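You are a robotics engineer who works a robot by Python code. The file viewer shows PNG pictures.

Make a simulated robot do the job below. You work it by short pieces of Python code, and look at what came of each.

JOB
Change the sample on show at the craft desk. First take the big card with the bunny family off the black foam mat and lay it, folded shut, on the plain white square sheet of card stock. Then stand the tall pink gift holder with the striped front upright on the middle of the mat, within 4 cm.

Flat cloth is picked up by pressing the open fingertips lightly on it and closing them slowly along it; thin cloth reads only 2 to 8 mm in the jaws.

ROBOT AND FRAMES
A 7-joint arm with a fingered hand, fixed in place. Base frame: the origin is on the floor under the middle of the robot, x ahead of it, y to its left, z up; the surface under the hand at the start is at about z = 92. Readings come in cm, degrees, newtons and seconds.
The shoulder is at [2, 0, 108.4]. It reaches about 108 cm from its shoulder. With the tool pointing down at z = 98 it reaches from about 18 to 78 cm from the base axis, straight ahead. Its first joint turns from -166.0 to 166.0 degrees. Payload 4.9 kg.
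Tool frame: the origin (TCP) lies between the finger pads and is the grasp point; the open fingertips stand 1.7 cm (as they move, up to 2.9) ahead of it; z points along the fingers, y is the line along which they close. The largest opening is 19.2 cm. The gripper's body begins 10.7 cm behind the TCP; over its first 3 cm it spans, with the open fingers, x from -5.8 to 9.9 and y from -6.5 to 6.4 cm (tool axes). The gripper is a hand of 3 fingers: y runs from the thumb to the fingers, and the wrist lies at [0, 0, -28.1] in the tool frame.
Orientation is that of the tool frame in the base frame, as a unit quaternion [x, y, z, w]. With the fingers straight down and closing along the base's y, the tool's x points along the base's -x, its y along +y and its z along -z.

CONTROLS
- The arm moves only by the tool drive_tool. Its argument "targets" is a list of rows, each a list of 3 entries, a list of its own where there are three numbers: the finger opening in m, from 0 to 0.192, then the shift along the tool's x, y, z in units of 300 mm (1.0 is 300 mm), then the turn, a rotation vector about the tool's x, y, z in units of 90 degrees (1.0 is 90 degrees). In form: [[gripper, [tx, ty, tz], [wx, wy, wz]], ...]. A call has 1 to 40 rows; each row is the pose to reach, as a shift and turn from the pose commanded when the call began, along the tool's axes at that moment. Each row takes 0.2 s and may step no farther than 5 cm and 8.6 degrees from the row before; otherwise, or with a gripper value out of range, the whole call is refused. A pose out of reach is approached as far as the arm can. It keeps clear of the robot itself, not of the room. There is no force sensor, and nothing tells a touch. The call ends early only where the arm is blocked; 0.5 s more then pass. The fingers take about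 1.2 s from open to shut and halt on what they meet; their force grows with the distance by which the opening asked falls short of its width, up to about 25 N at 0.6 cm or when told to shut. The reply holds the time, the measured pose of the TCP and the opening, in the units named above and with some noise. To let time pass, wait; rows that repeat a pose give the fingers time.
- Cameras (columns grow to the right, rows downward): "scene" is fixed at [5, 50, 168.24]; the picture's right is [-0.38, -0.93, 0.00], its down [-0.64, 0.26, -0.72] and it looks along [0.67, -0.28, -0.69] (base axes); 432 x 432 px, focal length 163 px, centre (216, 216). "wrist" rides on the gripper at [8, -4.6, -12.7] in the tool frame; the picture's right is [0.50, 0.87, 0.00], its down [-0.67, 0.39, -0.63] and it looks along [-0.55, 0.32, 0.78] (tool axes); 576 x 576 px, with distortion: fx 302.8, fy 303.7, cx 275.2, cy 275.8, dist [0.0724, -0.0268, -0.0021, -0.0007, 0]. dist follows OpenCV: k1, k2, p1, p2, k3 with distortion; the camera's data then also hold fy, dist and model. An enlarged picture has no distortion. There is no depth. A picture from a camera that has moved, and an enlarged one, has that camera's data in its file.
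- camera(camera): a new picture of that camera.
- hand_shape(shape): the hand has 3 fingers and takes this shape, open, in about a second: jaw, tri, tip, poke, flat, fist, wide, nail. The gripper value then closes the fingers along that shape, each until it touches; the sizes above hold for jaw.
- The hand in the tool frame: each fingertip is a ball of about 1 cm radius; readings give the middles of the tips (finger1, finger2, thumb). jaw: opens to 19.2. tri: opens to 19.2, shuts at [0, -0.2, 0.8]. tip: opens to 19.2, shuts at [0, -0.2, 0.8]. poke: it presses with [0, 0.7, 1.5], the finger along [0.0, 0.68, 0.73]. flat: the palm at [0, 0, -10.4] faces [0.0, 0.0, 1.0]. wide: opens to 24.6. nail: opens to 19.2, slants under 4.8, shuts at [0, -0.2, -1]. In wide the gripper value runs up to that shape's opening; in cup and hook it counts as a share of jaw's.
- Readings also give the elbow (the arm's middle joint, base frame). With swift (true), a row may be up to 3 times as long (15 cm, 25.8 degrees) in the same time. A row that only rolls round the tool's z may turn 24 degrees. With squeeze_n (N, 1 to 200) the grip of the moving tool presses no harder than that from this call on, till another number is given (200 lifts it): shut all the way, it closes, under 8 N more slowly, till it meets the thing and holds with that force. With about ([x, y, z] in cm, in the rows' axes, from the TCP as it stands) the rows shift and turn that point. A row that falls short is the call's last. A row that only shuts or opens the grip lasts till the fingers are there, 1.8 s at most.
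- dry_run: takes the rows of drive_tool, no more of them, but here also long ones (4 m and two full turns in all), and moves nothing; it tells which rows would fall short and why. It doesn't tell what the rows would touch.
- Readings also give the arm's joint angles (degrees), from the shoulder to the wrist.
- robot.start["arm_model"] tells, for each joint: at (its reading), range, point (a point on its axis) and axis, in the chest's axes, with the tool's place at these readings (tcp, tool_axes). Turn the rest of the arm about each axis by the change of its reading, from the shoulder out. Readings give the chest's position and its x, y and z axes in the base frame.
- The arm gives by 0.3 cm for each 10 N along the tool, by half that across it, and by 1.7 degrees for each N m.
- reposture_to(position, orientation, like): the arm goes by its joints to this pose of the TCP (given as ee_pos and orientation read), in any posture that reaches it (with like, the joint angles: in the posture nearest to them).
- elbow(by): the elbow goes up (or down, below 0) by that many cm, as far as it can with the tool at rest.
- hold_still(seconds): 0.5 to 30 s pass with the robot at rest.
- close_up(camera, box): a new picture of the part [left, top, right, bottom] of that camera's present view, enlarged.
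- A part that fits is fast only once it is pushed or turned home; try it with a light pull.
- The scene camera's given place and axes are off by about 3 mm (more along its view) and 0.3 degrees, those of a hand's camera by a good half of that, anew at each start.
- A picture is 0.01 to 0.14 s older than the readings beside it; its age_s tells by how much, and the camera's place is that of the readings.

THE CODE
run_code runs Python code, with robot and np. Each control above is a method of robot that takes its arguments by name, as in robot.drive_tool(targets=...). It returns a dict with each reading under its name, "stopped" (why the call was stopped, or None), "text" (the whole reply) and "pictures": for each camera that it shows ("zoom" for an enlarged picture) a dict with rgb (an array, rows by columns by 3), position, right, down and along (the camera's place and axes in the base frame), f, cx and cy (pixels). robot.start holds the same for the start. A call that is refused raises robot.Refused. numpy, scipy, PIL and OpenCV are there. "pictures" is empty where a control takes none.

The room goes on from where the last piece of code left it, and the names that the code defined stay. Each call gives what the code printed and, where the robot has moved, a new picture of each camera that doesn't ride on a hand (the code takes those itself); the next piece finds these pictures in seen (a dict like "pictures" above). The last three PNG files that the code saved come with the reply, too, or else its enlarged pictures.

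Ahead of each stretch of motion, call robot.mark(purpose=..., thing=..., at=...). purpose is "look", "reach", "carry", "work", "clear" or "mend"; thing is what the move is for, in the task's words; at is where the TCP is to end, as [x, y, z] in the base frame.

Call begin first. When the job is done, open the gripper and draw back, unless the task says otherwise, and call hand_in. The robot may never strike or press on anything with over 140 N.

Request:
begin()

```text
The code runs in /workdir/runs/start0.
time_s: 0.0
ee_pos: [49.43, -14.37, 119.06]
orientation: [0.0, 1.0, 0.0, 0.0]
gripper_width: 19.17
shape: jaw
fingertips: [[9.16, 5.35, 0.84], [-9.17, 5.27, 0.79], [-0.02, -10.62, 0.77]]
joint angles: [8.9, 2.1, 5.2, 83.6, 0.0, 89.0, -98.8]
elbow: [8.88, -1.42, 143.83]
chest position: [0.06, 0.01, 108.37]
chest axes: [[1.0, 0.0, -0.0001], [0.0, 1.0, 0.0], [0.0001, 0.0, 1.0]]
at 0 s; pictures: scene
```

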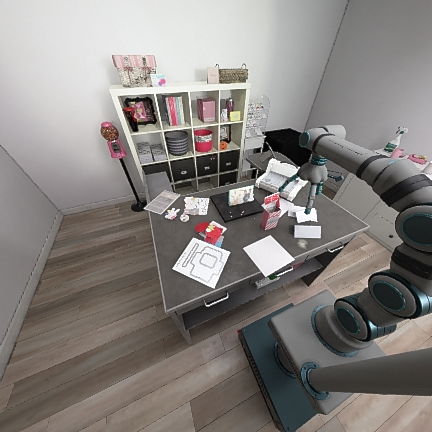

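```python
from PIL import Image
import cv2
print({k:(v if k not in('pictures','text') else None) for k,v in robot.start.items()})
def save(p,name,s=1):
    im=Image.fromarray(np.asarray(p['rgb']).astype(np.uint8))
    if s!=1: im=im.resize((int(im.width*s),int(im.height*s)),Image.LANCZOS)
    im.save(name)
def info(p): return {k:v for k,v in p.items() if k!='rgb'}
r=robot.close_up(camera='scene',box=[160,140,340,320]); Z0=r['pictures']['zoom']; print(info(Z0),Z0['rgb'].shape); save(Z0,'z0.png')
r=robot.close_up(camera='scene',box=[210,168,290,248]); Z1=r['pictures']['zoom']; print(info(Z1)); save(Z1,'z1.png')
r=robot.camera(camera='wrist'); W0=r['pictures']['wrist']; print(info(W0)); save(W0,'w0.png')
```

```text
{'stopped': None, 'text': None, 'time_s': 0.0, 'ee_pos': [49.43, -14.37, 119.06], 'orientation': [0.0, 1.0, 0.0, 0.0], 'gripper_width': 19.17, 'shape': 'jaw', 'fingertips': [[9.16, 5.35, 0.84], [-9.17, 5.27, 0.79], [-0.02, -10.62, 0.77]], 'joint angles': [8.9, 2.1, 5.2, 83.6, 0.0, 89.0, -98.8], 'elbow': [8.88, -1.42, 143.83], 'chest position': [0.06, 0.01, 108.37], 'chest axes': [[1.0, 0.0, -0.0001], [0.0, 1.0, 0.0], [0.0001, 0.0, 1.0]], 'pictures': None, 'arm_model': {'at': [8.86, 2.14, 5.25, 83.57, -0.01, 89.03, -98.84], 'range': [[-164.0, 164.0], [-84.0, 118.0], [-26.0, 95.0], [2.0, 147.0], [-164.0, 164.0], [-115.0, 115.0], [-172.0, 172.0]], 'point': [[2.0, 0.0, -17.32], [1.99, 0.0, 0.02], [2.66, -0.11, 18.1], [8.84, -1.07, 35.52], [22.22, -3.16, 39.26], [49.47, -14.31, 38.78], [49.47, -14.31, 31.78]], 'axis': [[0.0001, 0.0, -1.0], [0.154, 0.9881, 0.0], [0.154, 0.9881, 0.0], [0.154, 0.9881, 0.0], [0.9879, -0.154, -0.0167], [0.154, 0.9881, -0.0002], [0.0002, -0.0002, -1.0]], 'slides': [False, False, False, False, False, False, False], 'tcp': [49.48, -14.31, 10.67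], 'tool_axes': [[-1.0, 0.0003, -0.0002], [0.0003, 1.0, -0.0002], [0.0002, -0.0002, -1.0]]}}
{'position': array([  5.  ,  50.  , 168.24]), 'right': array([-0.3801, -0.925 ,  0.    ]), 'down': array([-0.6377,  0.262 , -0.7244]), 'along': array([ 0.67  , -0.2753, -0.6894]), 'f': 392.1, 'cx': 134.4, 'cy': 182.4, 'age_s': 0.106} (432, 432, 3)
{'position': array([  5.  ,  50.  , 168.24]), 'right': array([-0.3801, -0.925 ,  0.    ]), 'down': array([-0.6377,  0.262 , -0.7244]), 'along': array([ 0.67  , -0.2753, -0.6894]), 'f': 882.1, 'cx': 32.4, 'cy': 259.2, 'age_s': 0.106}
{'position': array([ 41.43, -18.86, 131.79]), 'right': array([-0.5004,  0.8658, -0.    ]), 'down': array([0.672 , 0.3884, 0.6305]), 'along': array([ 0.5459,  0.3154, -0.7762]), 'f': 302.8, 'cx': 275.2, 'cy': 275.8, 'fy': 303.7, 'dist': array([ 0.0724, -0.0268, -0.0021, -0.0007,  0.    ]), 'model': 'radial', 'age_s': 0.041}
at 0 s; pictures: z0.png, z1.png, w0.png
```

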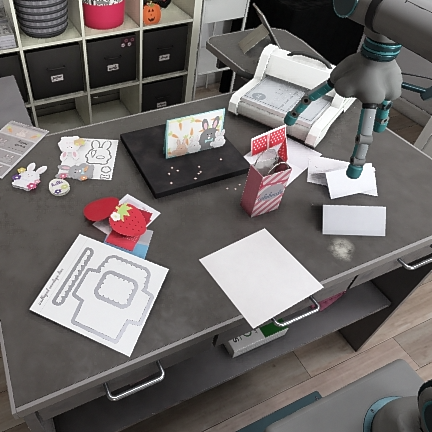

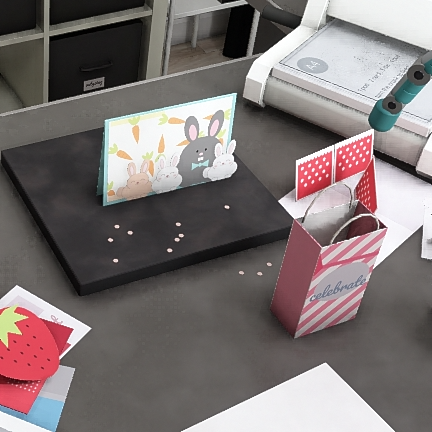

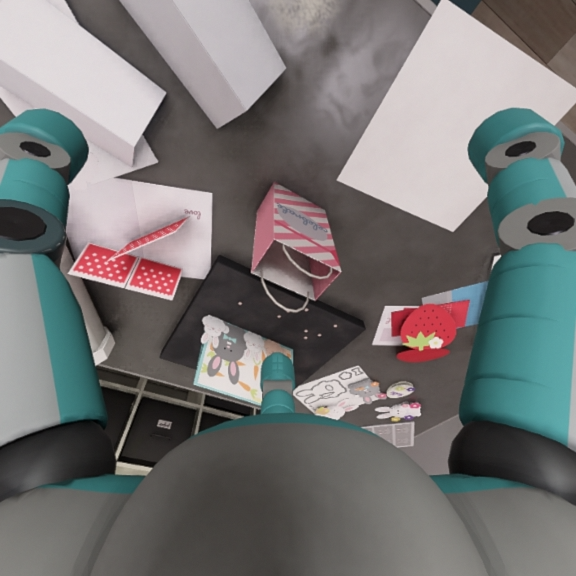

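```python
r=robot.close_up(camera='scene',box=[220,178,264,222]); Z2=r['pictures']['zoom']; save(Z2,'z2.png',2)
r=robot.close_up(camera='wrist',box=[150,250,380,480]); Z3=r['pictures']['zoom']; print(info(Z3),Z3['rgb'].shape); save(Z3,'z3.png',1.5)
r=robot.close_up(camera='scene',box=[250,185,300,235]); Z4=r['pictures']['zoom']; save(Z4,'z4.png',2)
```

```text
{'position': array([ 41.43, -18.86, 131.79]), 'right': array([-0.5004,  0.8658, -0.    ]), 'down': array([0.672 , 0.3884, 0.6305]), 'along': array([ 0.5459,  0.3154, -0.7762]), 'f': 766.6, 'cx': 312.7, 'cy': 68.4, 'age_s': 0.041} (576, 576, 3)
at 0 s; pictures: z2.png, z3.png, z4.png
```

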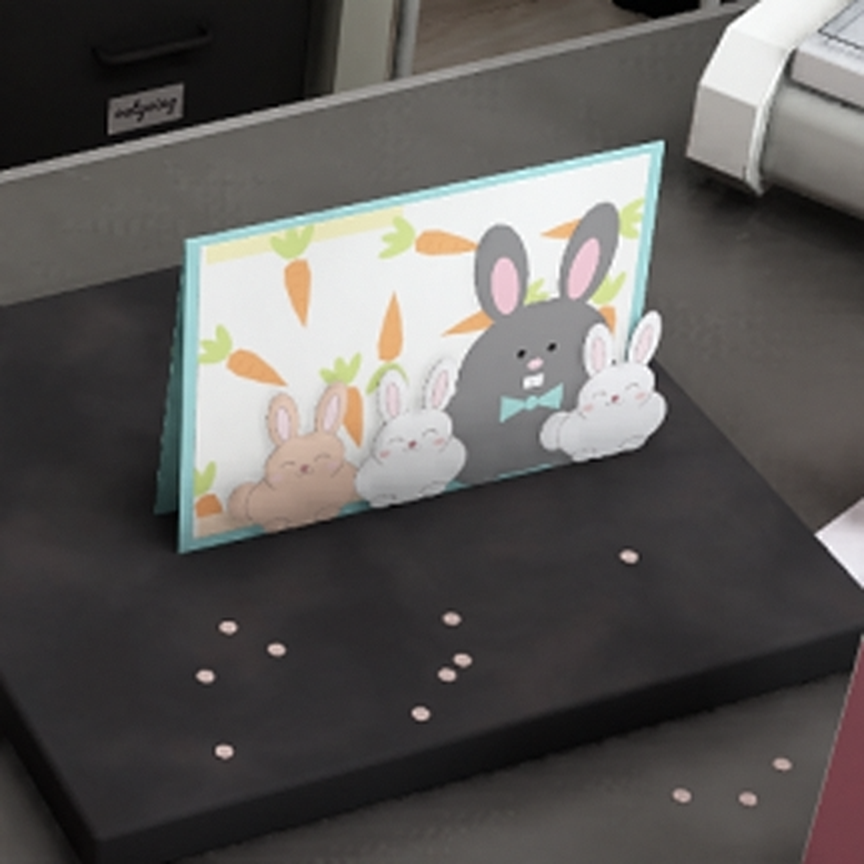

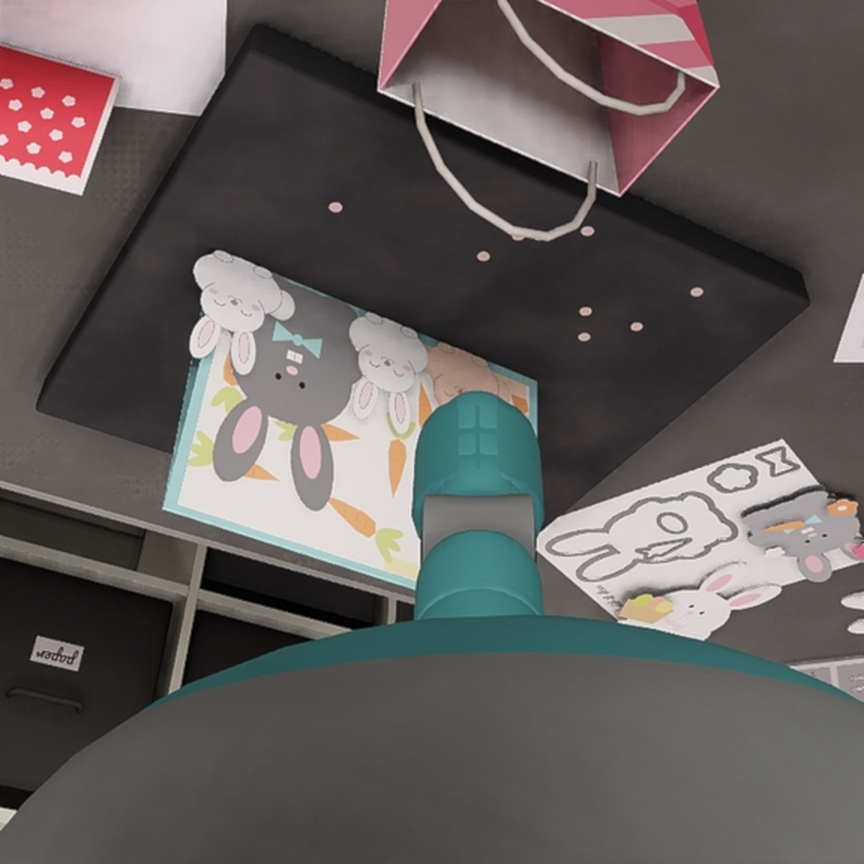

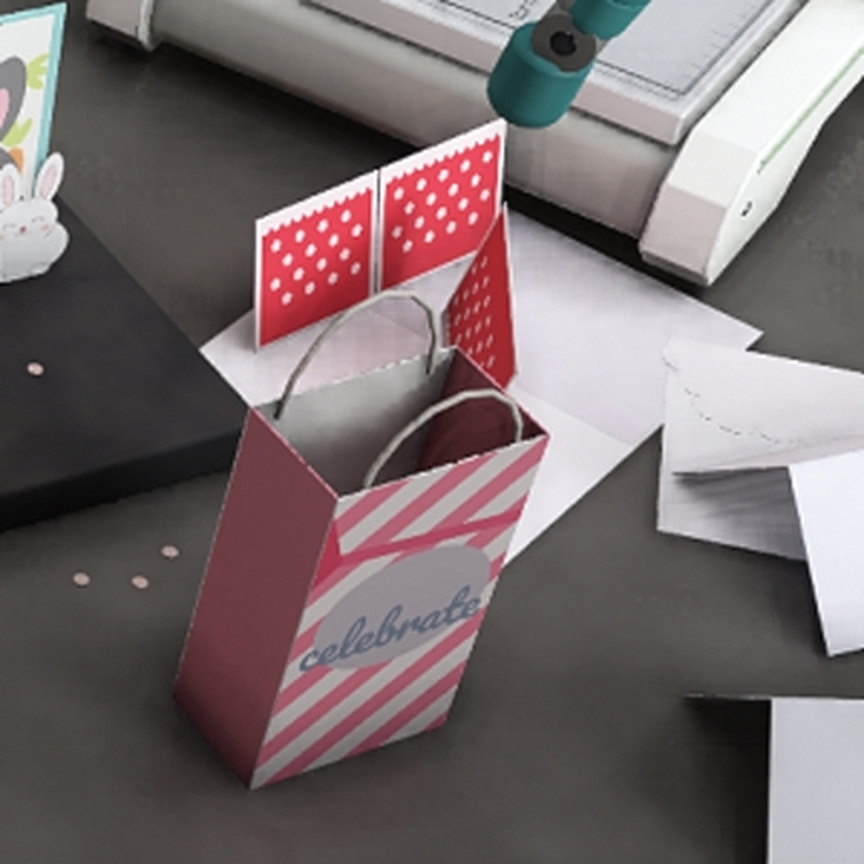

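```python
def ray(p,u,v,s=1):
    u=(u+0.5)/s-0.5; v=(v+0.5)/s-0.5
    if 'dist' in p:
        K=np.array([[p['f'],0,p['cx']],[0,p['fy'],p['cy']],[0,0,1]])
        x,y=cv2.undistortPoints(np.array([[[u,v]]],float),K,np.array(p['dist']))[0,0]
    else:
        x=(u-p['cx'])/p['f']; y=(v-p['cy'])/p['f']
    d=np.array(p['along'])+x*np.array(p['right'])+y*np.array(p['down'])
    return np.array(p['position'],float),d/np.linalg.norm(d)
def tri(*rs):
    A=np.zeros((3,3));b=np.zeros(3)
    for o,d in rs:
        M=np.eye(3)-np.outer(d,d);A+=M;b+=M@o
    x=np.linalg.solve(A,b)
    return x.round(2),[round(float(np.linalg.norm(np.cross(x-o,d))),2) for o,d in rs]
def onz(r,z):
    o,d=r; return (o+d*(z-o[2])/d[2]).round(2)
def proj(p,X,s=1):
    X=np.atleast_2d(X)-np.array(p['position'])
    c=np.stack([X@p['right'],X@p['down'],X@p['along']],1)
    if 'dist' in p:
        K=np.array([[p['f'],0,p['cx']],[0,p['fy'],p['cy']],[0,0,1]])
        uv=cv2.projectPoints(c,np.zeros(3),np.zeros(3),K,np.array(p['dist']))[0][:,0]
    else: uv=c[:,:2]/c[:,2:]*p['f']+[p['cx'],p['cy']]
    return (uv+0.5)*s-0.5
print('card top right',tri(ray(Z2,664,142,2),ray(Z3,163,510,1.5)))
print('card bot left',tri(ray(Z2,178,553,2),ray(Z3,537,381,1.5)))
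print('nose',tri(ray(Z2,535,364,2),ray(Z3,292,370,1.5)))
print('sequin',tri(ray(Z2,628,556,2),ray(Z3,335,207,1.5)))
print('sequin',tri(ray(Z2,224,751,2),ray(Z3,696,292,1.5)))
print('sequin',tri(ray(Z2,228,627,2),ray(Z3,584,337,1.5)))
print('mat near left',tri(ray(Z2,97,838,2),ray(Z3,809,301,1.5)))
print('bag BL',tri(ray(Z4,249,406,2),ray(Z3,620,196,1.5)))
print('bag FL',tri(ray(Z4,336,498,2),ray(Z3,719,87,1.5)))
print('bag BR',tri(ray(Z4,455,347,2),ray(Z3,378,91,1.5)))
print('bag FR',tri(ray(Z4,549,434,2),ray(W0,273,237)))
print('bag bot FL',tri(ray(Z4,250,790,2),ray(W0,326,210)))
print('bag bot FR',tri(ray(Z4,445,725,2),ray(W0,274,182)))
print('handle',tri(ray(Z4,395,294,2),ray(Z3,530,238,1.5)))
print('sheet',tri(ray(Z0,199,260),ray(W0,453,231)))
print('sheet',tri(ray(Z0,265,229),ray(W0,337,180)))
print('sheet',tri(ray(Z0,323,287),ray(W0,441,-2)))
r=robot.close_up(camera='scene',box=[235,225,305,295]); Z5=r['pictures']['zoom']; save(Z5,'z5.png',2)
r=robot.close_up(camera='scene',box=[200,165,280,245]); Z6=r['pictures']['zoom']; save(Z6,'z6.png',2)
r=robot.close_up(camera='wrist',box=[220,160,380,320]); Z7=r['pictures']['zoom']; save(Z7,'z7.png',1.5)
```

```text
card top right (array([ 81.97,  -9.07, 107.49]), [0.13, 0.13])
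card bot left (array([81.95,  8.54, 94.77]), [0.15, 0.15])
nose (array([81.45, -4.92, 99.62]), [0.13, 0.13])
sequin (array([75.67, -6.04, 94.92]), [0.1, 0.1])
sequin (array([72.28, 11.49, 94.75]), [0.1, 0.1])
sequin (array([77.73,  8.66, 94.81]), [0.12, 0.12])
mat near left (array([70.38, 16.95, 94.44]), [0.16, 0.16])
bag BL (array([ 60.14,  -2.79, 106.52]), [0.06, 0.06])
bag FL (array([ 55.28,  -2.79, 106.51]), [0.06, 0.06])
bag BR (array([ 60.08, -11.04, 106.57]), [0.0, 0.0])
bag FR (array([ 55.21, -11.17, 106.48]), [0.07, 0.07])
bag bot FL (array([55.08, -2.7 , 92.64]), [0.01, 0.01])
bag bot FR (array([ 55.16, -11.09,  92.61]), [0.09, 0.09])
handle (array([ 59.26,  -6.73, 110.83]), [0.03, 0.03])
sheet (array([48.85, 15.71, 92.26]), [0.05, 0.05])
sheet (array([50.83, -3.97, 92.44]), [0.11, 0.11])
sheet (array([32.39, -6.02, 92.15]), [0.07, 0.07])
at 0 s; pictures: z5.png, z6.png, z7.png
```

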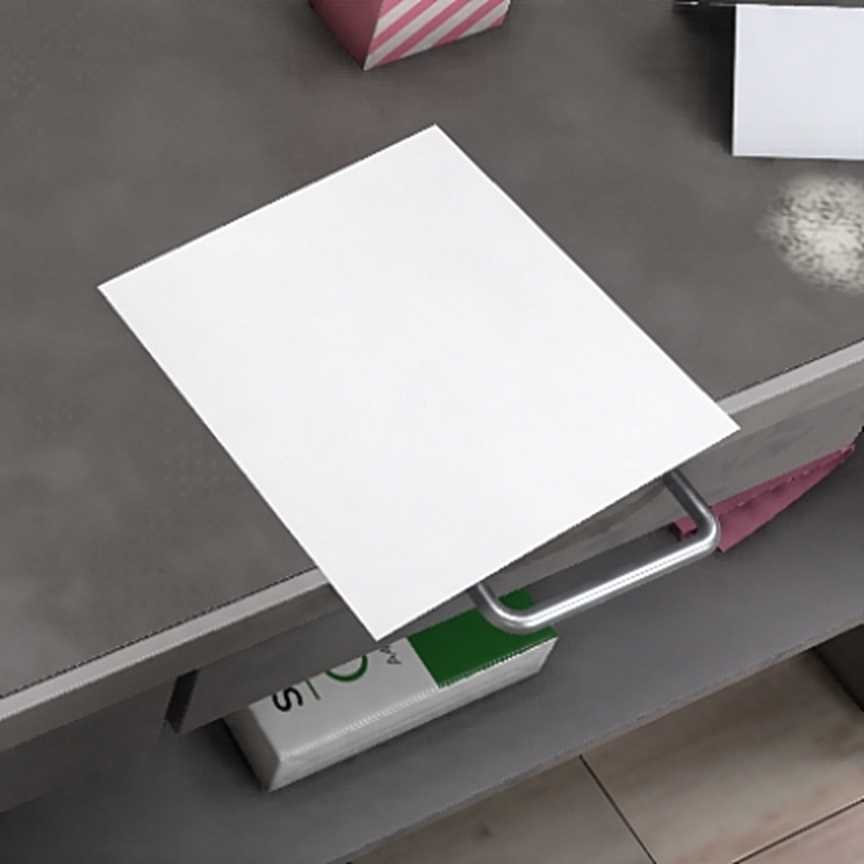

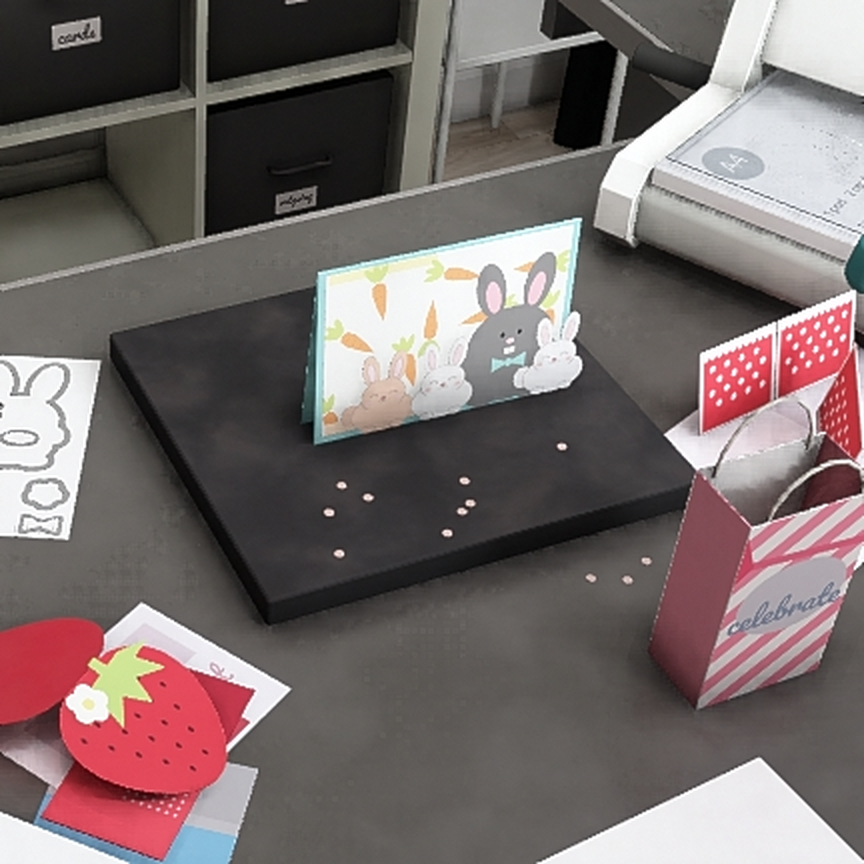

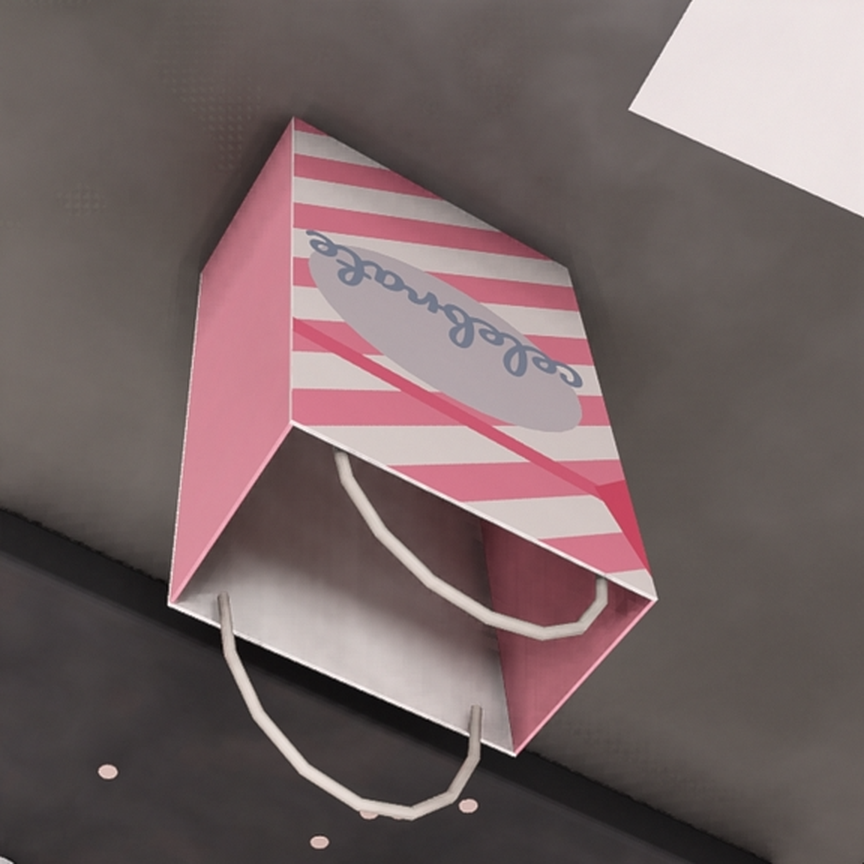

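```python
zm=94.7; zt=92.3
print('mat NL',onz(ray(Z6,268,598,2),zm),onz(ray(Z3,809,301,1.5),zm))
print('mat FL',onz(ray(Z6,110,335,2),zm))
print('mat NR',onz(ray(Z3,250,45,1.5),zm),onz(ray(Z3,257,25,1.5),zt))
print('mat FR',onz(ray(Z3,37,408,1.5),zm))
print('mat edge R',onz(ray(Z6,580,345,2),zm),onz(ray(Z6,693,470,2),zm))
print('mat edge N',onz(ray(Z6,688,487,2),zm))
print('mat edge F',onz(ray(Z6,312,287,2),zm))
print('card back-left',onz(ray(Z2,154,513,2),zm),'front left',onz(ray(Z2,178,553,2),zm),'front r',onz(ray(Z2,545,467,2),zm),onz(ray(Z3,290,280,1.5),zm))
print('card top left',onz(ray(Z2,186,239,2),107.45),onz(ray(Z2,664,142,2),107.45),onz(ray(Z3,415,590,1.5),107.45),onz(ray(Z3,163,510,1.5),107.45))
for uv in [(98,288),(436,125),(740,428),(378,641)]: print('sheet',onz(ray(Z5,*uv,2),zt))
print('desk edge',onz(ray(Z5,0,692,2),zt),onz(ray(Z5,317,568,2),zt),onz(ray(Z5,720,398,2),zt))
print('machine',onz(ray(Z6,630,248,2),zt),onz(ray(Z6,596,232,2),zt))
print('red card',tri(ray(Z4,256,220,2),ray(W0,173,300)),tri(ray(Z4,503,119,2),ray(W0,68,273)))
print(robot.start['text'])
```

```text
mat NL [70.67 16.99 94.7 ] [69.98 16.59 94.7 ]
mat FL [98.28 16.42 94.7 ]
mat NR [ 69.32 -12.86  94.7 ] [ 70.02 -12.63  92.3 ]
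mat FR [ 97.01 -13.2   94.7 ]
mat edge R [ 84.9  -13.14  94.7 ] [ 70.85 -12.76  94.7 ]
mat edge N [ 69.59 -11.53  94.7 ]
mat edge F [98.14  0.97 94.7 ]
card back-left [84.59  8.26 94.7 ] front left [82.24  8.43 94.7 ] front r [81.54 -6.11 94.7 ] [81.16 -5.74 94.7 ]
card top left [ 83.23   8.44 107.45] [ 82.22  -9.23 107.45] [ 82.27   2.13 107.45] [ 81.8   -9.07 107.45]
sheet [48.9  15.72 92.3 ]
sheet [51.03 -4.17 92.3 ]
sheet [32.18 -6.1  92.3 ]
sheet [30.08 13.71 92.3 ]
desk edge [33.9  28.38 92.3 ] [33.6 14.2 92.3] [33.67 -6.33 92.3 ]
machine [ 96.59 -25.26  92.3 ] [ 99.45 -24.04  92.3 ]
red card (array([ 76.55, -16.28,  98.73]), [0.15, 0.15]) (array([ 78.59, -30.07,  98.69]), [0.1, 0.1])
time_s: 0.0
ee_pos: [49.43, -14.37, 119.06]
orientation: [0.0, 1.0, 0.0, 0.0]
gripper_width: 19.17
shape: jaw
fingertips: [[9.16, 5.35, 0.84], [-9.17, 5.27, 0.79], [-0.02, -10.62, 0.77]]
joint angles: [8.9, 2.1, 5.2, 83.6, 0.0, 89.0, -98.8]
elbow: [8.88, -1.42, 143.83]
chest position: [0.06, 0.01, 108.37]
chest axes: [[1.0, 0.0, -0.0001], [0.0, 1.0, 0.0], [0.0001, 0.0, 1.0]]
at 0 s; pictures: none, as the robot has not moved
```

```python
from scipy.spatial.transform import Rotation as Rot, Slerp
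from scipy.interpolate import CubicSpline, PchipInterpolator
CMD={'p':np.array([49.45,-14.35,119.05]),'R':Rot.from_quat([0,1,0,0]),'g':19.2}
def Rtool(az,tilt):
    # az: heading (deg) of tool y on the floor; tilt>0 leans tool z toward that heading
    h=np.array([np.cos(np.radians(az)),np.sin(np.radians(az)),0]); up=np.array([0,0,1.]); a=np.radians(tilt)
    y=h*np.cos(a)+up*np.sin(a); z=h*np.sin(a)-up*np.cos(a)
    return Rot.from_matrix(np.stack([np.cross(y,z),y,z],1))
def rows_of(poses,base=None):
    b=base or CMD; out=[]
    for p,R,g in poses:
        t=b['R'].inv().apply(np.array(p)-b['p'])/30
        w=(b['R'].inv()*R).as_rotvec()/(np.pi/2)
        out.append([float(np.clip(g/100,0,0.192)),[float(x) for x in t],[float(x) for x in w]])
    return out
def path(wps,vmax=3.5,wmax=7.0,base=None,ramp=0.25,nmin=2):
    # smooth path through (p,R,g) waypoints, eased at both ends
    b=base or CMD
    W=[(b['p'],b['R'],b['g'])]+list(wps)
    P=np.array([w[0] for w in W],float); G=np.array([w[2] for w in W],float)
    Q=[W[0][1].as_quat()]
    for w in W[1:]:
        q=w[1].as_quat(); Q.append(q if q@Q[-1]>0 else -q)
    Q=np.array(Q)
    d=[max(np.linalg.norm(P[i+1]-P[i])/vmax,np.degrees((W[i][1].inv()*W[i+1][1]).magnitude())/wmax,0.3) for i in range(len(W)-1)]
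    s=np.r_[0,np.cumsum(d)]
    fp=PchipInterpolator(s,P); fq=PchipInterpolator(s,Q); fg=PchipInterpolator(s,G)
    ss=np.linspace(0,s[-1],400); pp=fp(ss); rr=Rot.from_quat(fq(ss))
    c=np.maximum(np.linalg.norm(np.diff(pp,axis=0),axis=1)/vmax,np.degrees((rr[:-1].inv()*rr[1:]).magnitude())/wmax)+1e-6
    L=np.r_[0,np.cumsum(c)]
    n=max(nmin,int(np.ceil(L[-1]/(1-ramp))))
    tt=np.linspace(0,1,1001); v=np.minimum(1,np.minimum(tt,1-tt)/ramp); u=np.cumsum(v); u=(u-u[0])/(u[-1]-u[0])
    si=np.interp(np.interp(np.arange(1,n+1)/n,tt,u)*L[-1],L,ss)
    return [(fp(x),Rot.from_quat(fq(x)),float(fg(x))) for x in si]
def show(r): print({k:r[k] for k in ('stopped','time_s','ee_pos','orientation','gripper_width','fingertips','joint angles','elbow') if k in r})
def go(poses,**kw):
    global LAST
    r=robot.drive_tool(targets=rows_of(poses),**kw); LAST=r
    CMD.update(p=np.array(poses[-1][0],float),R=poses[-1][1],g=poses[-1][2])
    show(r)
    print('err cm',(np.array(r['ee_pos'])-CMD['p']).round(2),'deg',np.degrees((CMD['R'].inv()*Rot.from_quat(r['orientation'])).as_rotvec()).round(2))
    return r
def dry(poses): 
    r=robot.dry_run(targets=rows_of(poses)); print(r['text']); return r
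Rg=Rtool(-3.6,20)
pinch=np.array([82.55,-0.3,105.45]); Pg=pinch-Rg.apply([0,-0.3,0.8]); print(Pg)
Ppre=Pg+[-0.7,0,6.7]
A=path([([68,-6,118],Rtool(30,12),12),(Ppre,Rg,9)])
print(len(A)); dry(A)
Rl=Rtool(96,-58)
dry([(Ppre,Rg,9),(Pg,Rg,9),(Pg+[-2,0,6],Rg,0),([62,12,116],Rtool(45,0),0),([42,10,105],Rtool(96,-40),0),([40,10,96],Rl,0)])
```

```text
[ 82.55827531  -0.30052064 106.30436014]
19
every row is in reach
fingertips at the last pose, as now bent (base frame): [[87.7, 8.5, 114.0], [86.6, -9.7, 114.0], [72.2, 0.3, 108.6]]
every row is in reach
fingertips at the last pose, as now bent (base frame): [[30.8, 11.2, 91.1], [48.9, 13.1, 91.1], [40.7, 3.8, 104.5]]
at 0 s; pictures: scene
```

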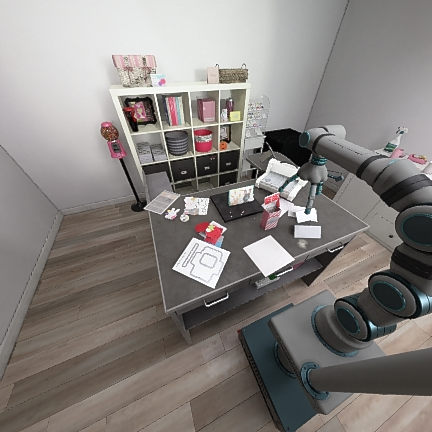

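```python
def tips(p,R,g,zz=2.0):
    r=g/2+1
    return np.array(p)+R.apply([[.866*r,.5*r,zz],[-.866*r,.5*r,zz],[0,-r,zz]])
A=path([([68,-6,118.5],Rtool(35,11),12),(Ppre,Rg,9)],vmax=4,wmax=8)
low=min(t[2] for q in A for t in tips(*q) if t[0]<65); print(len(A),'lowest tip near holder',low)
assert low>114
robot.mark(purpose='reach',thing='big card with the bunny family',at=[float(x) for x in Ppre])
go(A)
W1=robot.camera(camera='wrist')['pictures']['wrist']; save(W1,'w1.png',1.5)
S1=robot.close_up(camera='scene',box=[205,145,285,225])['pictures']['zoom']; save(S1,'s1.png',2)
```

```text
16 lowest tip near holder 115.20650136169357
{'stopped': None, 'time_s': 3.7, 'ee_pos': [81.97, -0.2, 112.88], 'orientation': [0.719, 0.673, 0.117, 0.128], 'gripper_width': 8.95, 'fingertips': [[4.71, 2.74, 0.87], [-4.76, 2.72, 0.77], [-0.03, -5.48, 0.8]], 'joint angles': [-6.0, 45.9, -0.6, 39.1, -3.6, 76.0, 10.0], 'elbow': [30.85, 2.97, 131.12]}
err cm [ 0.11  0.1  -0.12] deg [ 0.03 -0.29  0.13]
at 4 s; pictures: scene, w1.png, s1.png
```

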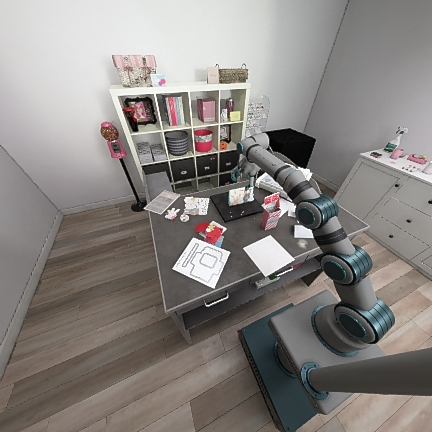

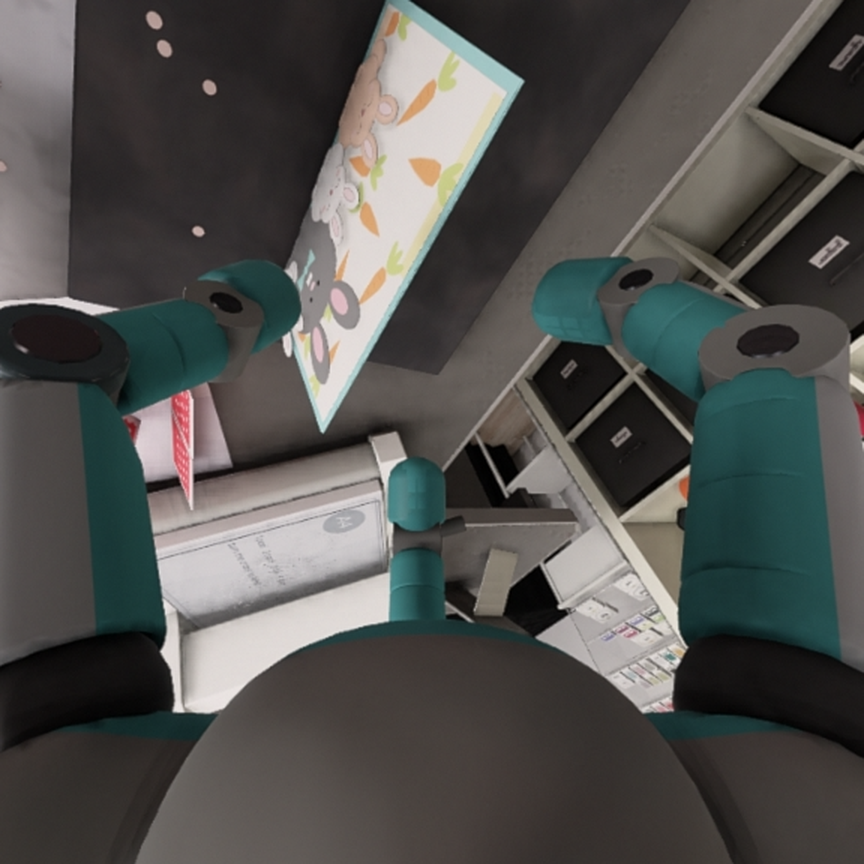

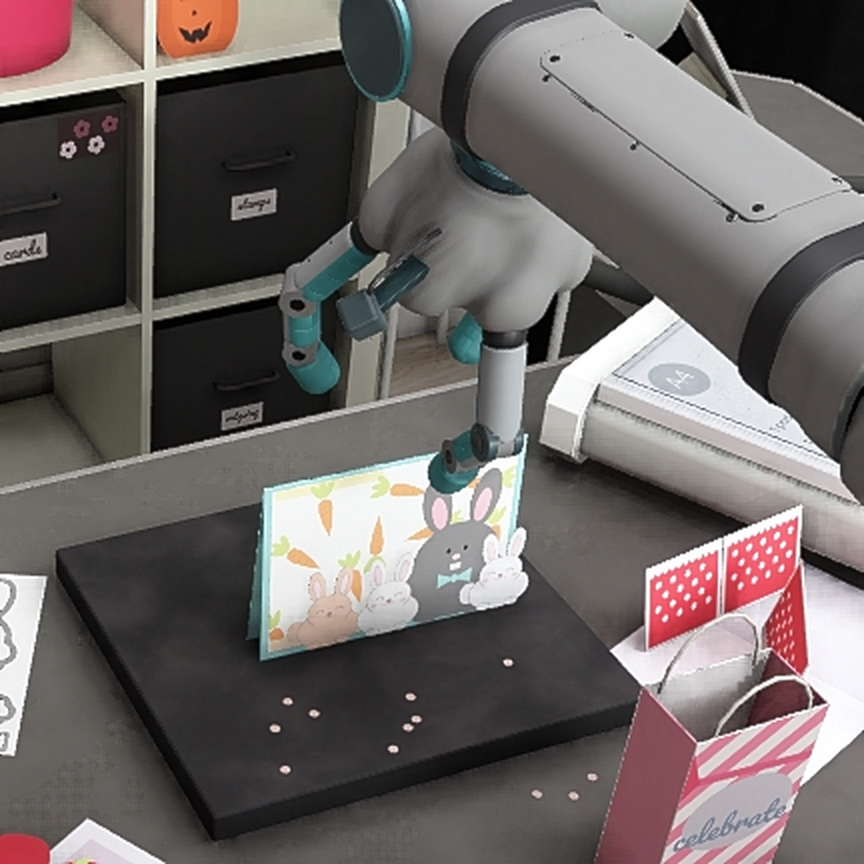

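```python
print('top left',tri(ray(Z2,186,239,2),ray(W1,524,82,1.5)))
print('top right',tri(ray(Z2,664,142,2),ray(W1,323,433,1.5)),tri(ray(Z2,664,142,2),ray(W1,323,433,1.5),ray(Z3,163,510,1.5)))
print('sequin',tri(ray(Z2,628,556,2),ray(W1,198,231,1.5)))
print('mat FR',tri(ray(Z3,37,408,1.5),ray(W1,439,374,1.5)),onz(ray(W1,439,374,1.5),94.6))
print('mat near edge',onz(ray(W1,76,10,1.5),94.6),onz(ray(W1,69,290,1.5),94.6),'far',onz(ray(W1,688,2,1.5),94.6))
# finger geometry in tool frame
Rm=Rot.from_quat(LAST['orientation']);pm=np.array(LAST['ee_pos'])
def tool(X): return Rm.inv().apply(np.array(X)-pm).round(2)
for n,a,b in [('f1 mid joint',(297,305),(762,341)),('f1 distal joint',(297,355),(636,279)),('f1 tip',(318,378),(562,298))]:
    x,e=tri(ray(S1,*a,2),ray(W1,*b,1.5)); print(n,tool(x),e)
im=np.array(Image.open('w1.png')).copy()
for t in LAST['fingertips']:
    u,v=proj(W1,pm+Rm.apply(t),1.5)[0]; cv2.circle(im,(int(u),int(v)),int(1.5*302.8*1.0/np.linalg.norm(pm+Rm.apply(t)-W1['position'])),(255,0,0),1)
Image.fromarray(im).save('w1o.png')
```

```text
top left (array([ 83.51,   8.4 , 107.33]), [0.11, 0.11])
top right (array([ 83.3 ,  -9.98, 106.49]), [0.14, 0.14]) (array([ 82.56,  -9.1 , 107.19]), [0.34, 0.28, 0.25])
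sequin (array([76.36, -6.35, 94.33]), [0.16, 0.16])
mat FR (array([ 98.22, -13.18,  94.15]), [0.24, 0.24]) [ 98.12 -13.07  94.6 ]
mat near edge [70.62  1.91 94.6 ] [ 70.41 -12.09  94.6 ] far [98.46 15.34 94.6 ]
f1 mid joint [ 7.5  2.8 -5.8] [0.11, 0.11]
f1 distal joint [ 6.88  2.32 -2.16] [0.02, 0.02]
f1 tip [5.06 2.38 0.33] [0.05, 0.05]
at 4 s; pictures: w1o.png
```

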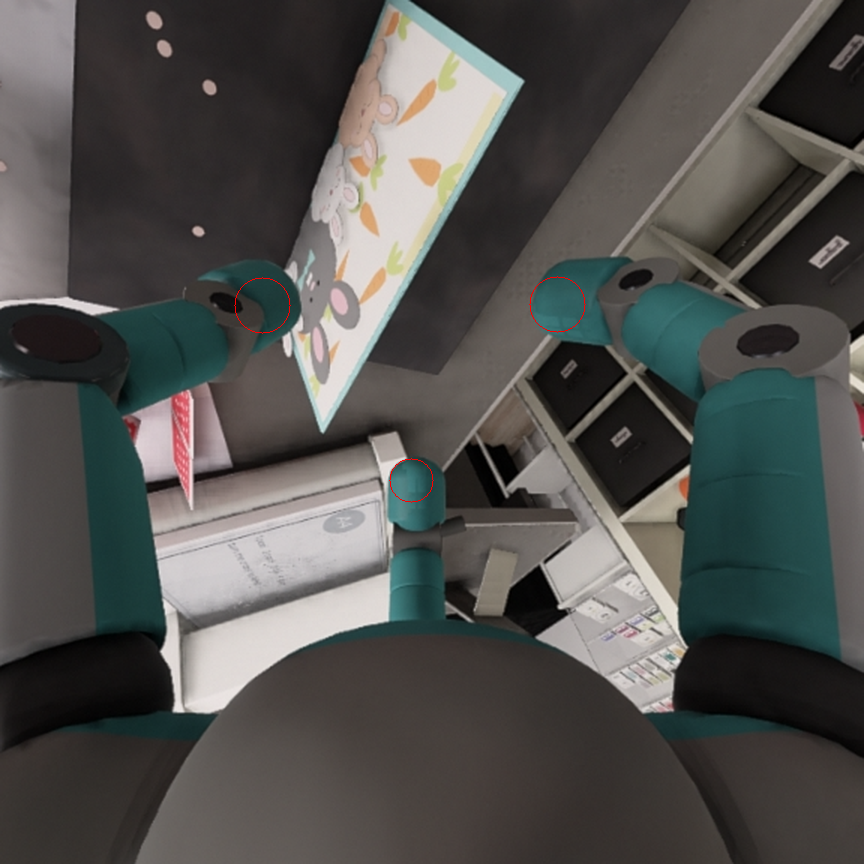

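```python
Rg=Rtool(-3.2,20)
Pg=np.array([82.8,-0.45,106.2])
robot.mark(purpose='reach',thing='big card with the bunny family',at=[float(x) for x in Pg])
B=path([(Pg+[-0.15,0,2.5],Rg,8),(Pg,Rg,7)],vmax=1.8)
B+=[(Pg,Rg,0)]
go(B,squeeze_n=8)
W2=robot.camera(camera='wrist')['pictures']['wrist']; save(W2,'w2.png',1.5)
S2=robot.close_up(camera='scene',box=[210,160,275,225])['pictures']['zoom']; save(S2,'s2.png',2)
```

```text
{'stopped': None, 'time_s': 7.9, 'ee_pos': [82.75, -0.37, 106.23], 'orientation': [0.716, 0.676, 0.118, 0.127], 'gripper_width': 0.37, 'fingertips': [[0.85, 0.5, 0.87], [-0.98, 0.58, 0.86], [-0.04, -1.35, 0.82]], 'joint angles': [-5.6, 44.0, 4.0, 45.1, -3.4, 67.2, 9.6], 'elbow': [30.39, 2.74, 130.52]}
err cm [-0.05  0.08  0.03] deg [ 0.03 -0.19  0.06]
at 8 s; pictures: scene, w2.png, s2.png
```

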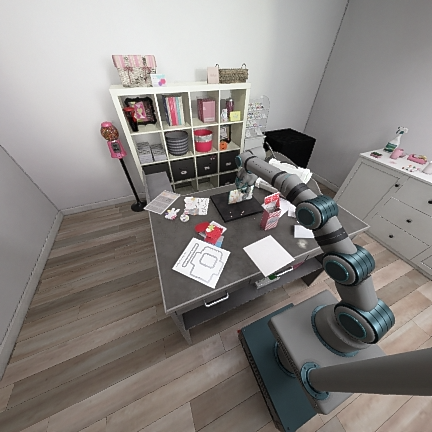

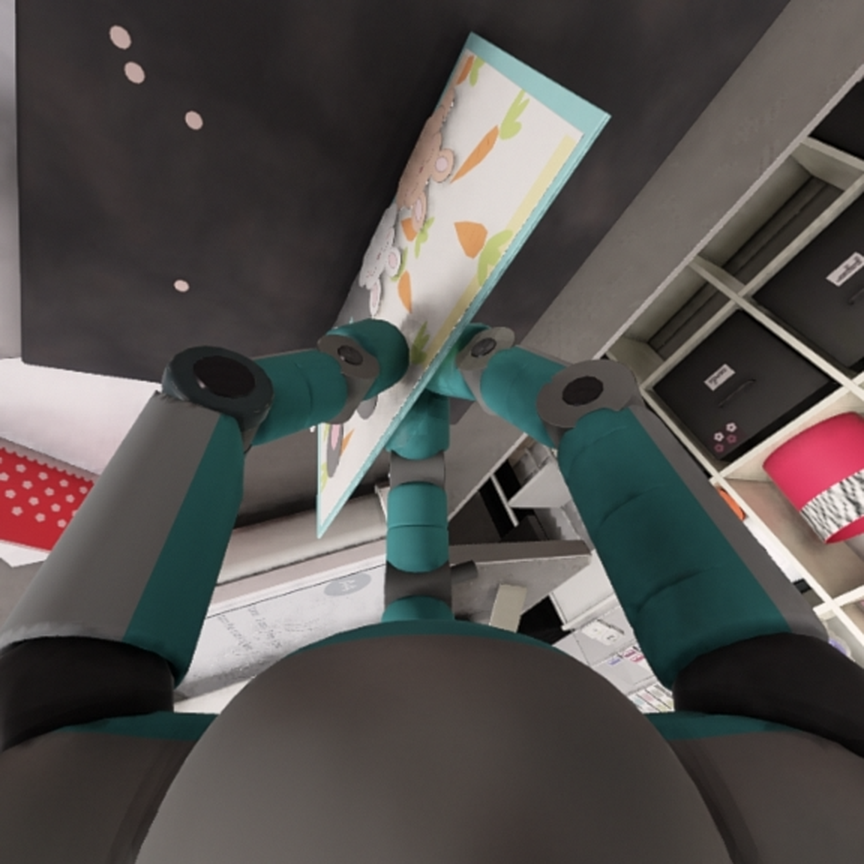

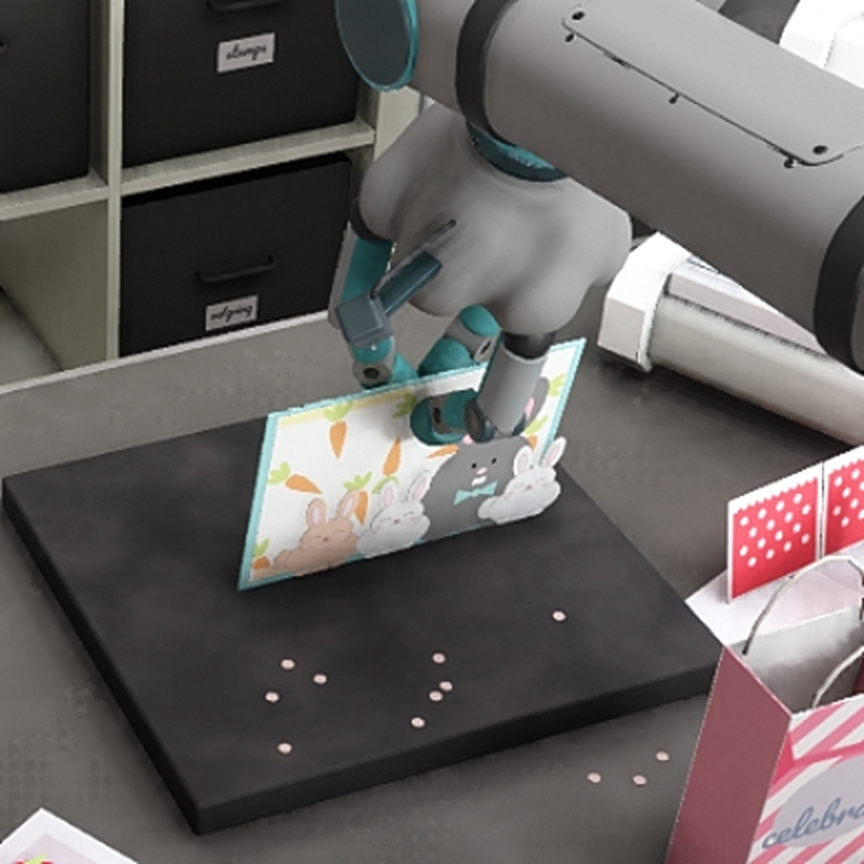

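```python
Rm=Rot.from_quat(LAST['orientation']);pm=np.array(LAST['ee_pos'])
C={}
for n,a,b in [('TL',(270,414),(610,116)),('TR',(586,338),(318,540)),('BL',(238,590),(471,32))]:
    x,e=tri(ray(S2,*a,2),ray(W2,*b,1.5)); C[n]=tool(x); print(n,x,tool(x),e)
print(np.linalg.norm(C['TL']-C['TR']),np.linalg.norm(C['TL']-C['BL']))
for n,a,b in [('f1 distal joint',(373,373),(484,347))]:
    x,e=tri(ray(S2,*a,2),ray(W2,*b,1.5)); print(n,tool(x),e)
Zc=robot.close_up(camera='wrist',box=[290,0,430,140])['pictures']['zoom']; save(Zc,'zc.png',1.5)
Zd=robot.close_up(camera='scene',box=[222,184,250,212])['pictures']['zoom']; save(Zd,'zd.png',2)
```

```text
TL [ 82.45   8.3  107.28] [ 8.64 -0.39 -1.28] [0.12, 0.12]
TR [ 82.74  -9.88 106.71] [-9.5   0.66 -0.24] [0.1, 0.1]
BL [84.89  8.25 94.35] [ 8.76 -2.51 11.7 ] [0.19, 0.19]
18.200101648067793 13.152535877160721
f1 distal joint [ 2.82  0.67 -1.24] [0.16, 0.16]
at 8 s; pictures: zc.png, zd.png
```

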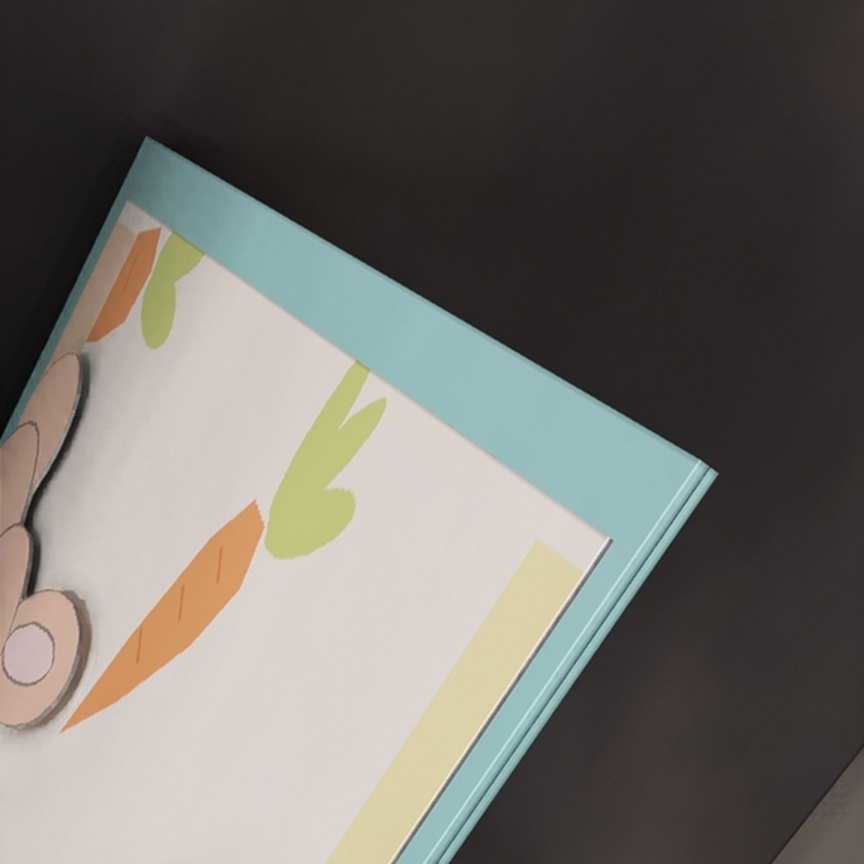

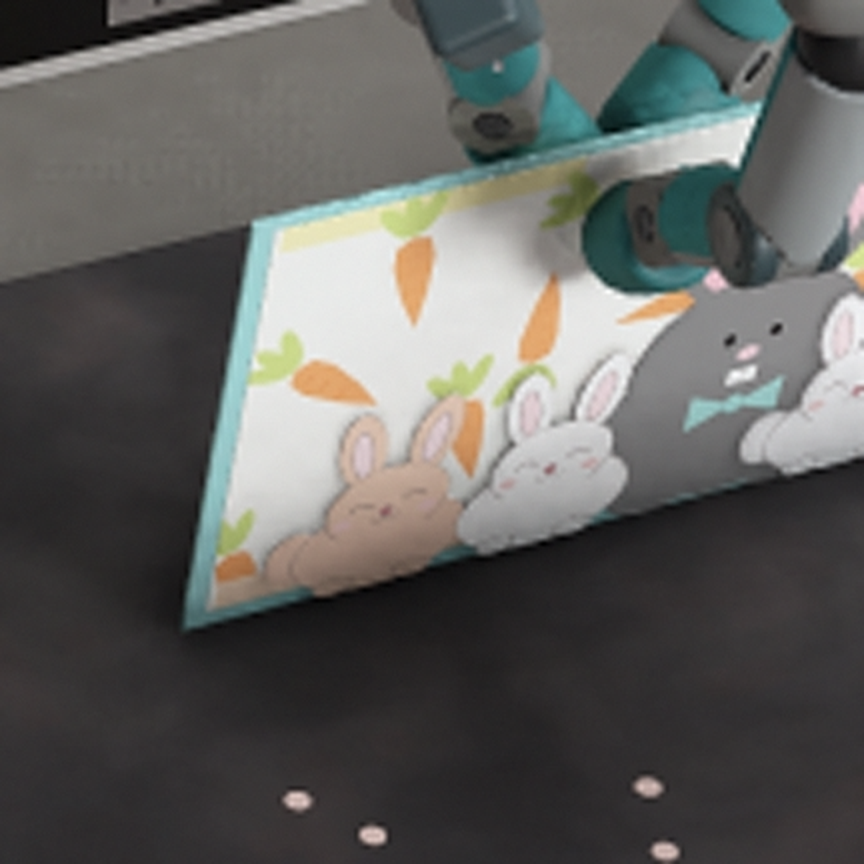

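```python
AM=robot.start['arm_model']
def fk(q):
    T=np.eye(4); pts=[]; axs=[]
    for i in range(7):
        p=np.array(AM['point'][i]);a=np.array(AM['axis'][i]);a/=np.linalg.norm(a)
        pts.append(T[:3,:3]@p+T[:3,3]+[0.03,0,108.38]); axs.append(T[:3,:3]@a)
        R=Rot.from_rotvec(a*np.radians(q[i]-AM['at'][i])).as_matrix(); M=np.eye(4);M[:3,:3]=R;M[:3,3]=p-R@p; T=T@M
    return T[:3,:3]@np.array(AM['tcp'])+T[:3,3]+[0.03,0,108.38], Rot.from_matrix(T[:3,:3]@np.array(AM['tool_axes']).T), np.array(pts), np.array(axs)
def ik_follow(poses,q):
    q=np.array(q,float); out=[]
    for p,R,g in poses:
        for it in range(30):
            x,Rr,pts,axs=fk(q); e=np.r_[np.array(p)-x,30*(R*Rr.inv()).as_rotvec()]
            J=np.vstack([np.cross(axs,x-pts).T,30*axs.T])
            q=q+np.degrees(J.T@np.linalg.solve(J@J.T+1*np.eye(6),e))
        out.append(q.copy())
    return out
print(fk(LAST['joint angles'])[0])
cardT=np.array([[8.65,-0.3,-1.2],[-9.3,0.1,-0.9],[8.75,-2.4,11.5],[-10.3,-2.0,11.7]])
SC=np.array([40.55,4.8,92.4]); hh=np.array([np.cos(np.radians(96)),np.sin(np.radians(96)),0])
Rl=Rtool(96,-64)
# TCP for the card's lower edge 6.9 cm to the right of the sheet's middle, touching it
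edge=SC-6.9*hh
Pl=edge-Rl.apply([-0.3,-2.2,11.6]); print('Pl',Pl)
Ph=Pl+[0,0.5,4]
Cc=path([(Pg+[-1.5,0.5,5],Rtool(0,19),0),([70,11,113],Rtool(40,0),0),([52,14,109],Rtool(80,-35),0),(Ph,Rl,0)],vmax=3.5,wmax=7.5)
print(len(Cc))
qs=ik_follow(Cc,LAST['joint angles'])
def boxd(X,lo,hi): return np.linalg.norm(np.maximum(0,np.maximum(np.array(lo)-X,X-np.array(hi))),axis=-1)
uu,vv=np.meshgrid(np.linspace(0,1,10),np.linspace(0,1,10));uu=uu.reshape(-1,1);vv=vv.reshape(-1,1)
cardP=(cardT[0]*(1-uu)+cardT[1]*uu)*(1-vv)+(cardT[2]*(1-uu)+cardT[3]*uu)*vv
for (p,R,g),q in zip(Cc,qs):
    X=p+R.apply(cardP); _,_,pts,axs=fk(q)
    print(p.round(1),'low',X[:,2].min().round(1),'holder',boxd(X,[55,-11.2,92],[60.3,-2.6,111]).min().round(1),q.round(0),(pts[5]+12*axs[5]).round(0))
r=dry(Cc+[(Pl,Rl,0)]); print(r.keys())
```

```text
[ 82.88873966  -0.46846979 106.23378131]
Pl [39.78226595  9.23446989 95.5077584 ]
26
[ 82.7  -0.4 106.5] low 94.8 holder 21.7 [-6. 44.  4. 45. -3. 67.  9.] [ 72.  12. 132.]
[ 82.6  -0.4 107.3] low 95.6 holder 21.6 [-6. 44.  4. 45. -3. 68.  9.] [ 72.  12. 133.]
[ 82.3  -0.4 108.6] low 96.9 holder 21.4 [-6. 44.  3. 44. -3. 70.  8.] [ 72.  12. 134.]
[ 81.8  -0.2 110.3] low 98.6 holder 21.1 [-6. 44.  2. 43. -2. 72.  7.] [ 71.  12. 136.]
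[ 80.4   0.7 111.6] low 99.9 holder 19.9 [-6. 42.  1. 44. -1. 75.  3.] [ 70.  12. 138.]
[ 78.8   2.3 112.1] low 100.3 holder 18.8 [-7. 42.  1. 43.  0. 78. -2.] [ 70.  13. 139.]
[ 77.2   4.3 112.5] low 100.6 holder 17.9 [-8. 43. -0. 42.  1. 83. -7.] [ 70.  15. 140.]
[ 75.5   6.4 112.7] low 100.8 holder 17.2 [-10.  43.  -1.  41.   2.  87. -12.] [ 69.  17. 141.]
[ 73.8   8.3 112.9] low 101.0 holder 16.2 [-11.  44.  -2.  40.   2.  91. -17.] [ 69.  19. 141.]
[ 71.8  10.  113. ] low 101.1 holder 15.1 [-13.  44.  -2.  41.   1.  95. -22.] [ 68.  21. 141.]
[ 69.5  11.2 113. ] low 101.4 holder 13.7 [-15.  41.  -1.  44.  -0.  96. -26.] [ 67.  23. 141.]
[ 67.   11.9 112.8] low 101.4 holder 12.1 [-18.  38.   1.  48.  -3.  97. -30.] [ 65.  25. 140.]
[ 64.6  12.5 112.5] low 101.3 holder 10.8 [-20.  35.   2.  53.  -6.  97. -34.] [ 63.  28. 139.]
[ 62.2  13.  112. ] low 101.2 holder 9.5 [-23.  31.   4.  58. -10.  97. -37.] [ 60.  30. 137.]
[ 59.8  13.4 111.4] low 101.1 holder 8.6 [-26.  28.   6.  62. -13.  97. -39.] [ 58.  32. 135.]
[ 57.4  13.7 110.7] low 101.0 holder 7.7 [-29.  25.   7.  67. -17.  97. -41.] [ 55.  34. 133.]
[ 54.8  13.9 109.9] low 100.9 holder 7.1 [-32.  22.   9.  73. -20.  97. -42.] [ 51.  36. 130.]
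[ 51.9  14.  109. ] low 100.6 holder 6.6 [-36.  19.  12.  79. -24.  97. -42.] [ 47.  38. 127.]
[ 49.   13.7 107.5] low 99.9 holder 6.1 [-39.  15.  14.  85. -28.  96. -41.] [ 43.  39. 124.]
[ 46.4  12.9 105.6] low 99.0 holder 5.1 [-42.  12.  17.  92. -31.  95. -38.] [ 38.  39. 119.]
[ 44.3  12.  103.8] low 98.2 holder 4.2 [-45.  10.  20.  97. -34.  95. -35.] [ 34.  38. 116.]
[ 42.6  11.2 102.3] low 97.4 holder 3.8 [-47.   9.  22. 101. -36.  94. -32.] [ 31.  38. 112.]
[ 41.4  10.6 101.1] low 96.9 holder 3.8 [-49.   9.  23. 104. -38.  94. -30.] [ 29.  37. 110.]
[ 40.5  10.1 100.2] low 96.5 holder 4.0 [-50.   9.  24. 105. -39.  94. -28.] [ 27.  37. 108.]
[40.   9.8 99.7] low 96.3 holder 4.2 [-51.   9.  25. 106. -39.  94. -27.] [ 27.  36. 107.]
[39.8  9.7 99.5] low 96.2 holder 4.3 [-51.   9.  25. 107. -40.  94. -27.] [ 26.  36. 107.]
every row is in reach
fingertips at the last pose, as now bent (base frame): [[39.1, 8.6, 94.6], [40.9, 8.9, 94.6], [40.0, 7.9, 96.4]]
dict_keys(['stopped', 'text', 'every row is in reach', 'fingertips at the last pose, as now bent (base frame)', 'pictures'])
at 8 s; pictures: scene
```

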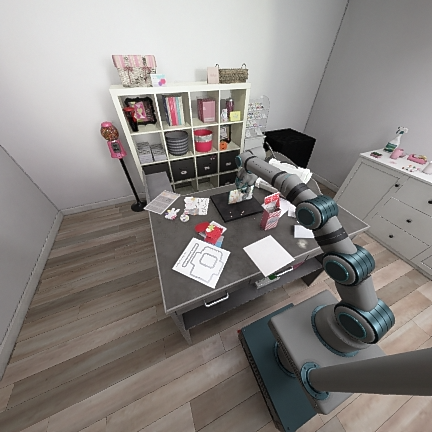

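```python
robot.mark(purpose='carry',thing='big card with the bunny family',at=[float(x) for x in Ph])
go(Cc)
W3=robot.camera(camera='wrist')['pictures']['wrist']; save(W3,'w3.png',1.5)
S3=robot.close_up(camera='scene',box=[215,205,315,305])['pictures']['zoom']; save(S3,'s3.png',2)
```

```text
{'stopped': None, 'time_s': 13.5, 'ee_pos': [39.84, 9.69, 99.42], 'orientation': [-0.045, 0.846, -0.531, 0.028], 'gripper_width': 0.32, 'fingertips': [[0.55, 0.31, 0.82], [-0.87, 0.42, 0.68], [-0.01, -1.24, 0.74]], 'joint angles': [-50.9, 8.3, 26.2, 106.1, -39.8, 93.7, -26.8], 'elbow': [12.22, 12.73, 138.81]}
err cm [ 0.06 -0.04 -0.09] deg [ 0.23 -0.06 -0.05]
at 14 s; pictures: scene, w3.png, s3.png
```

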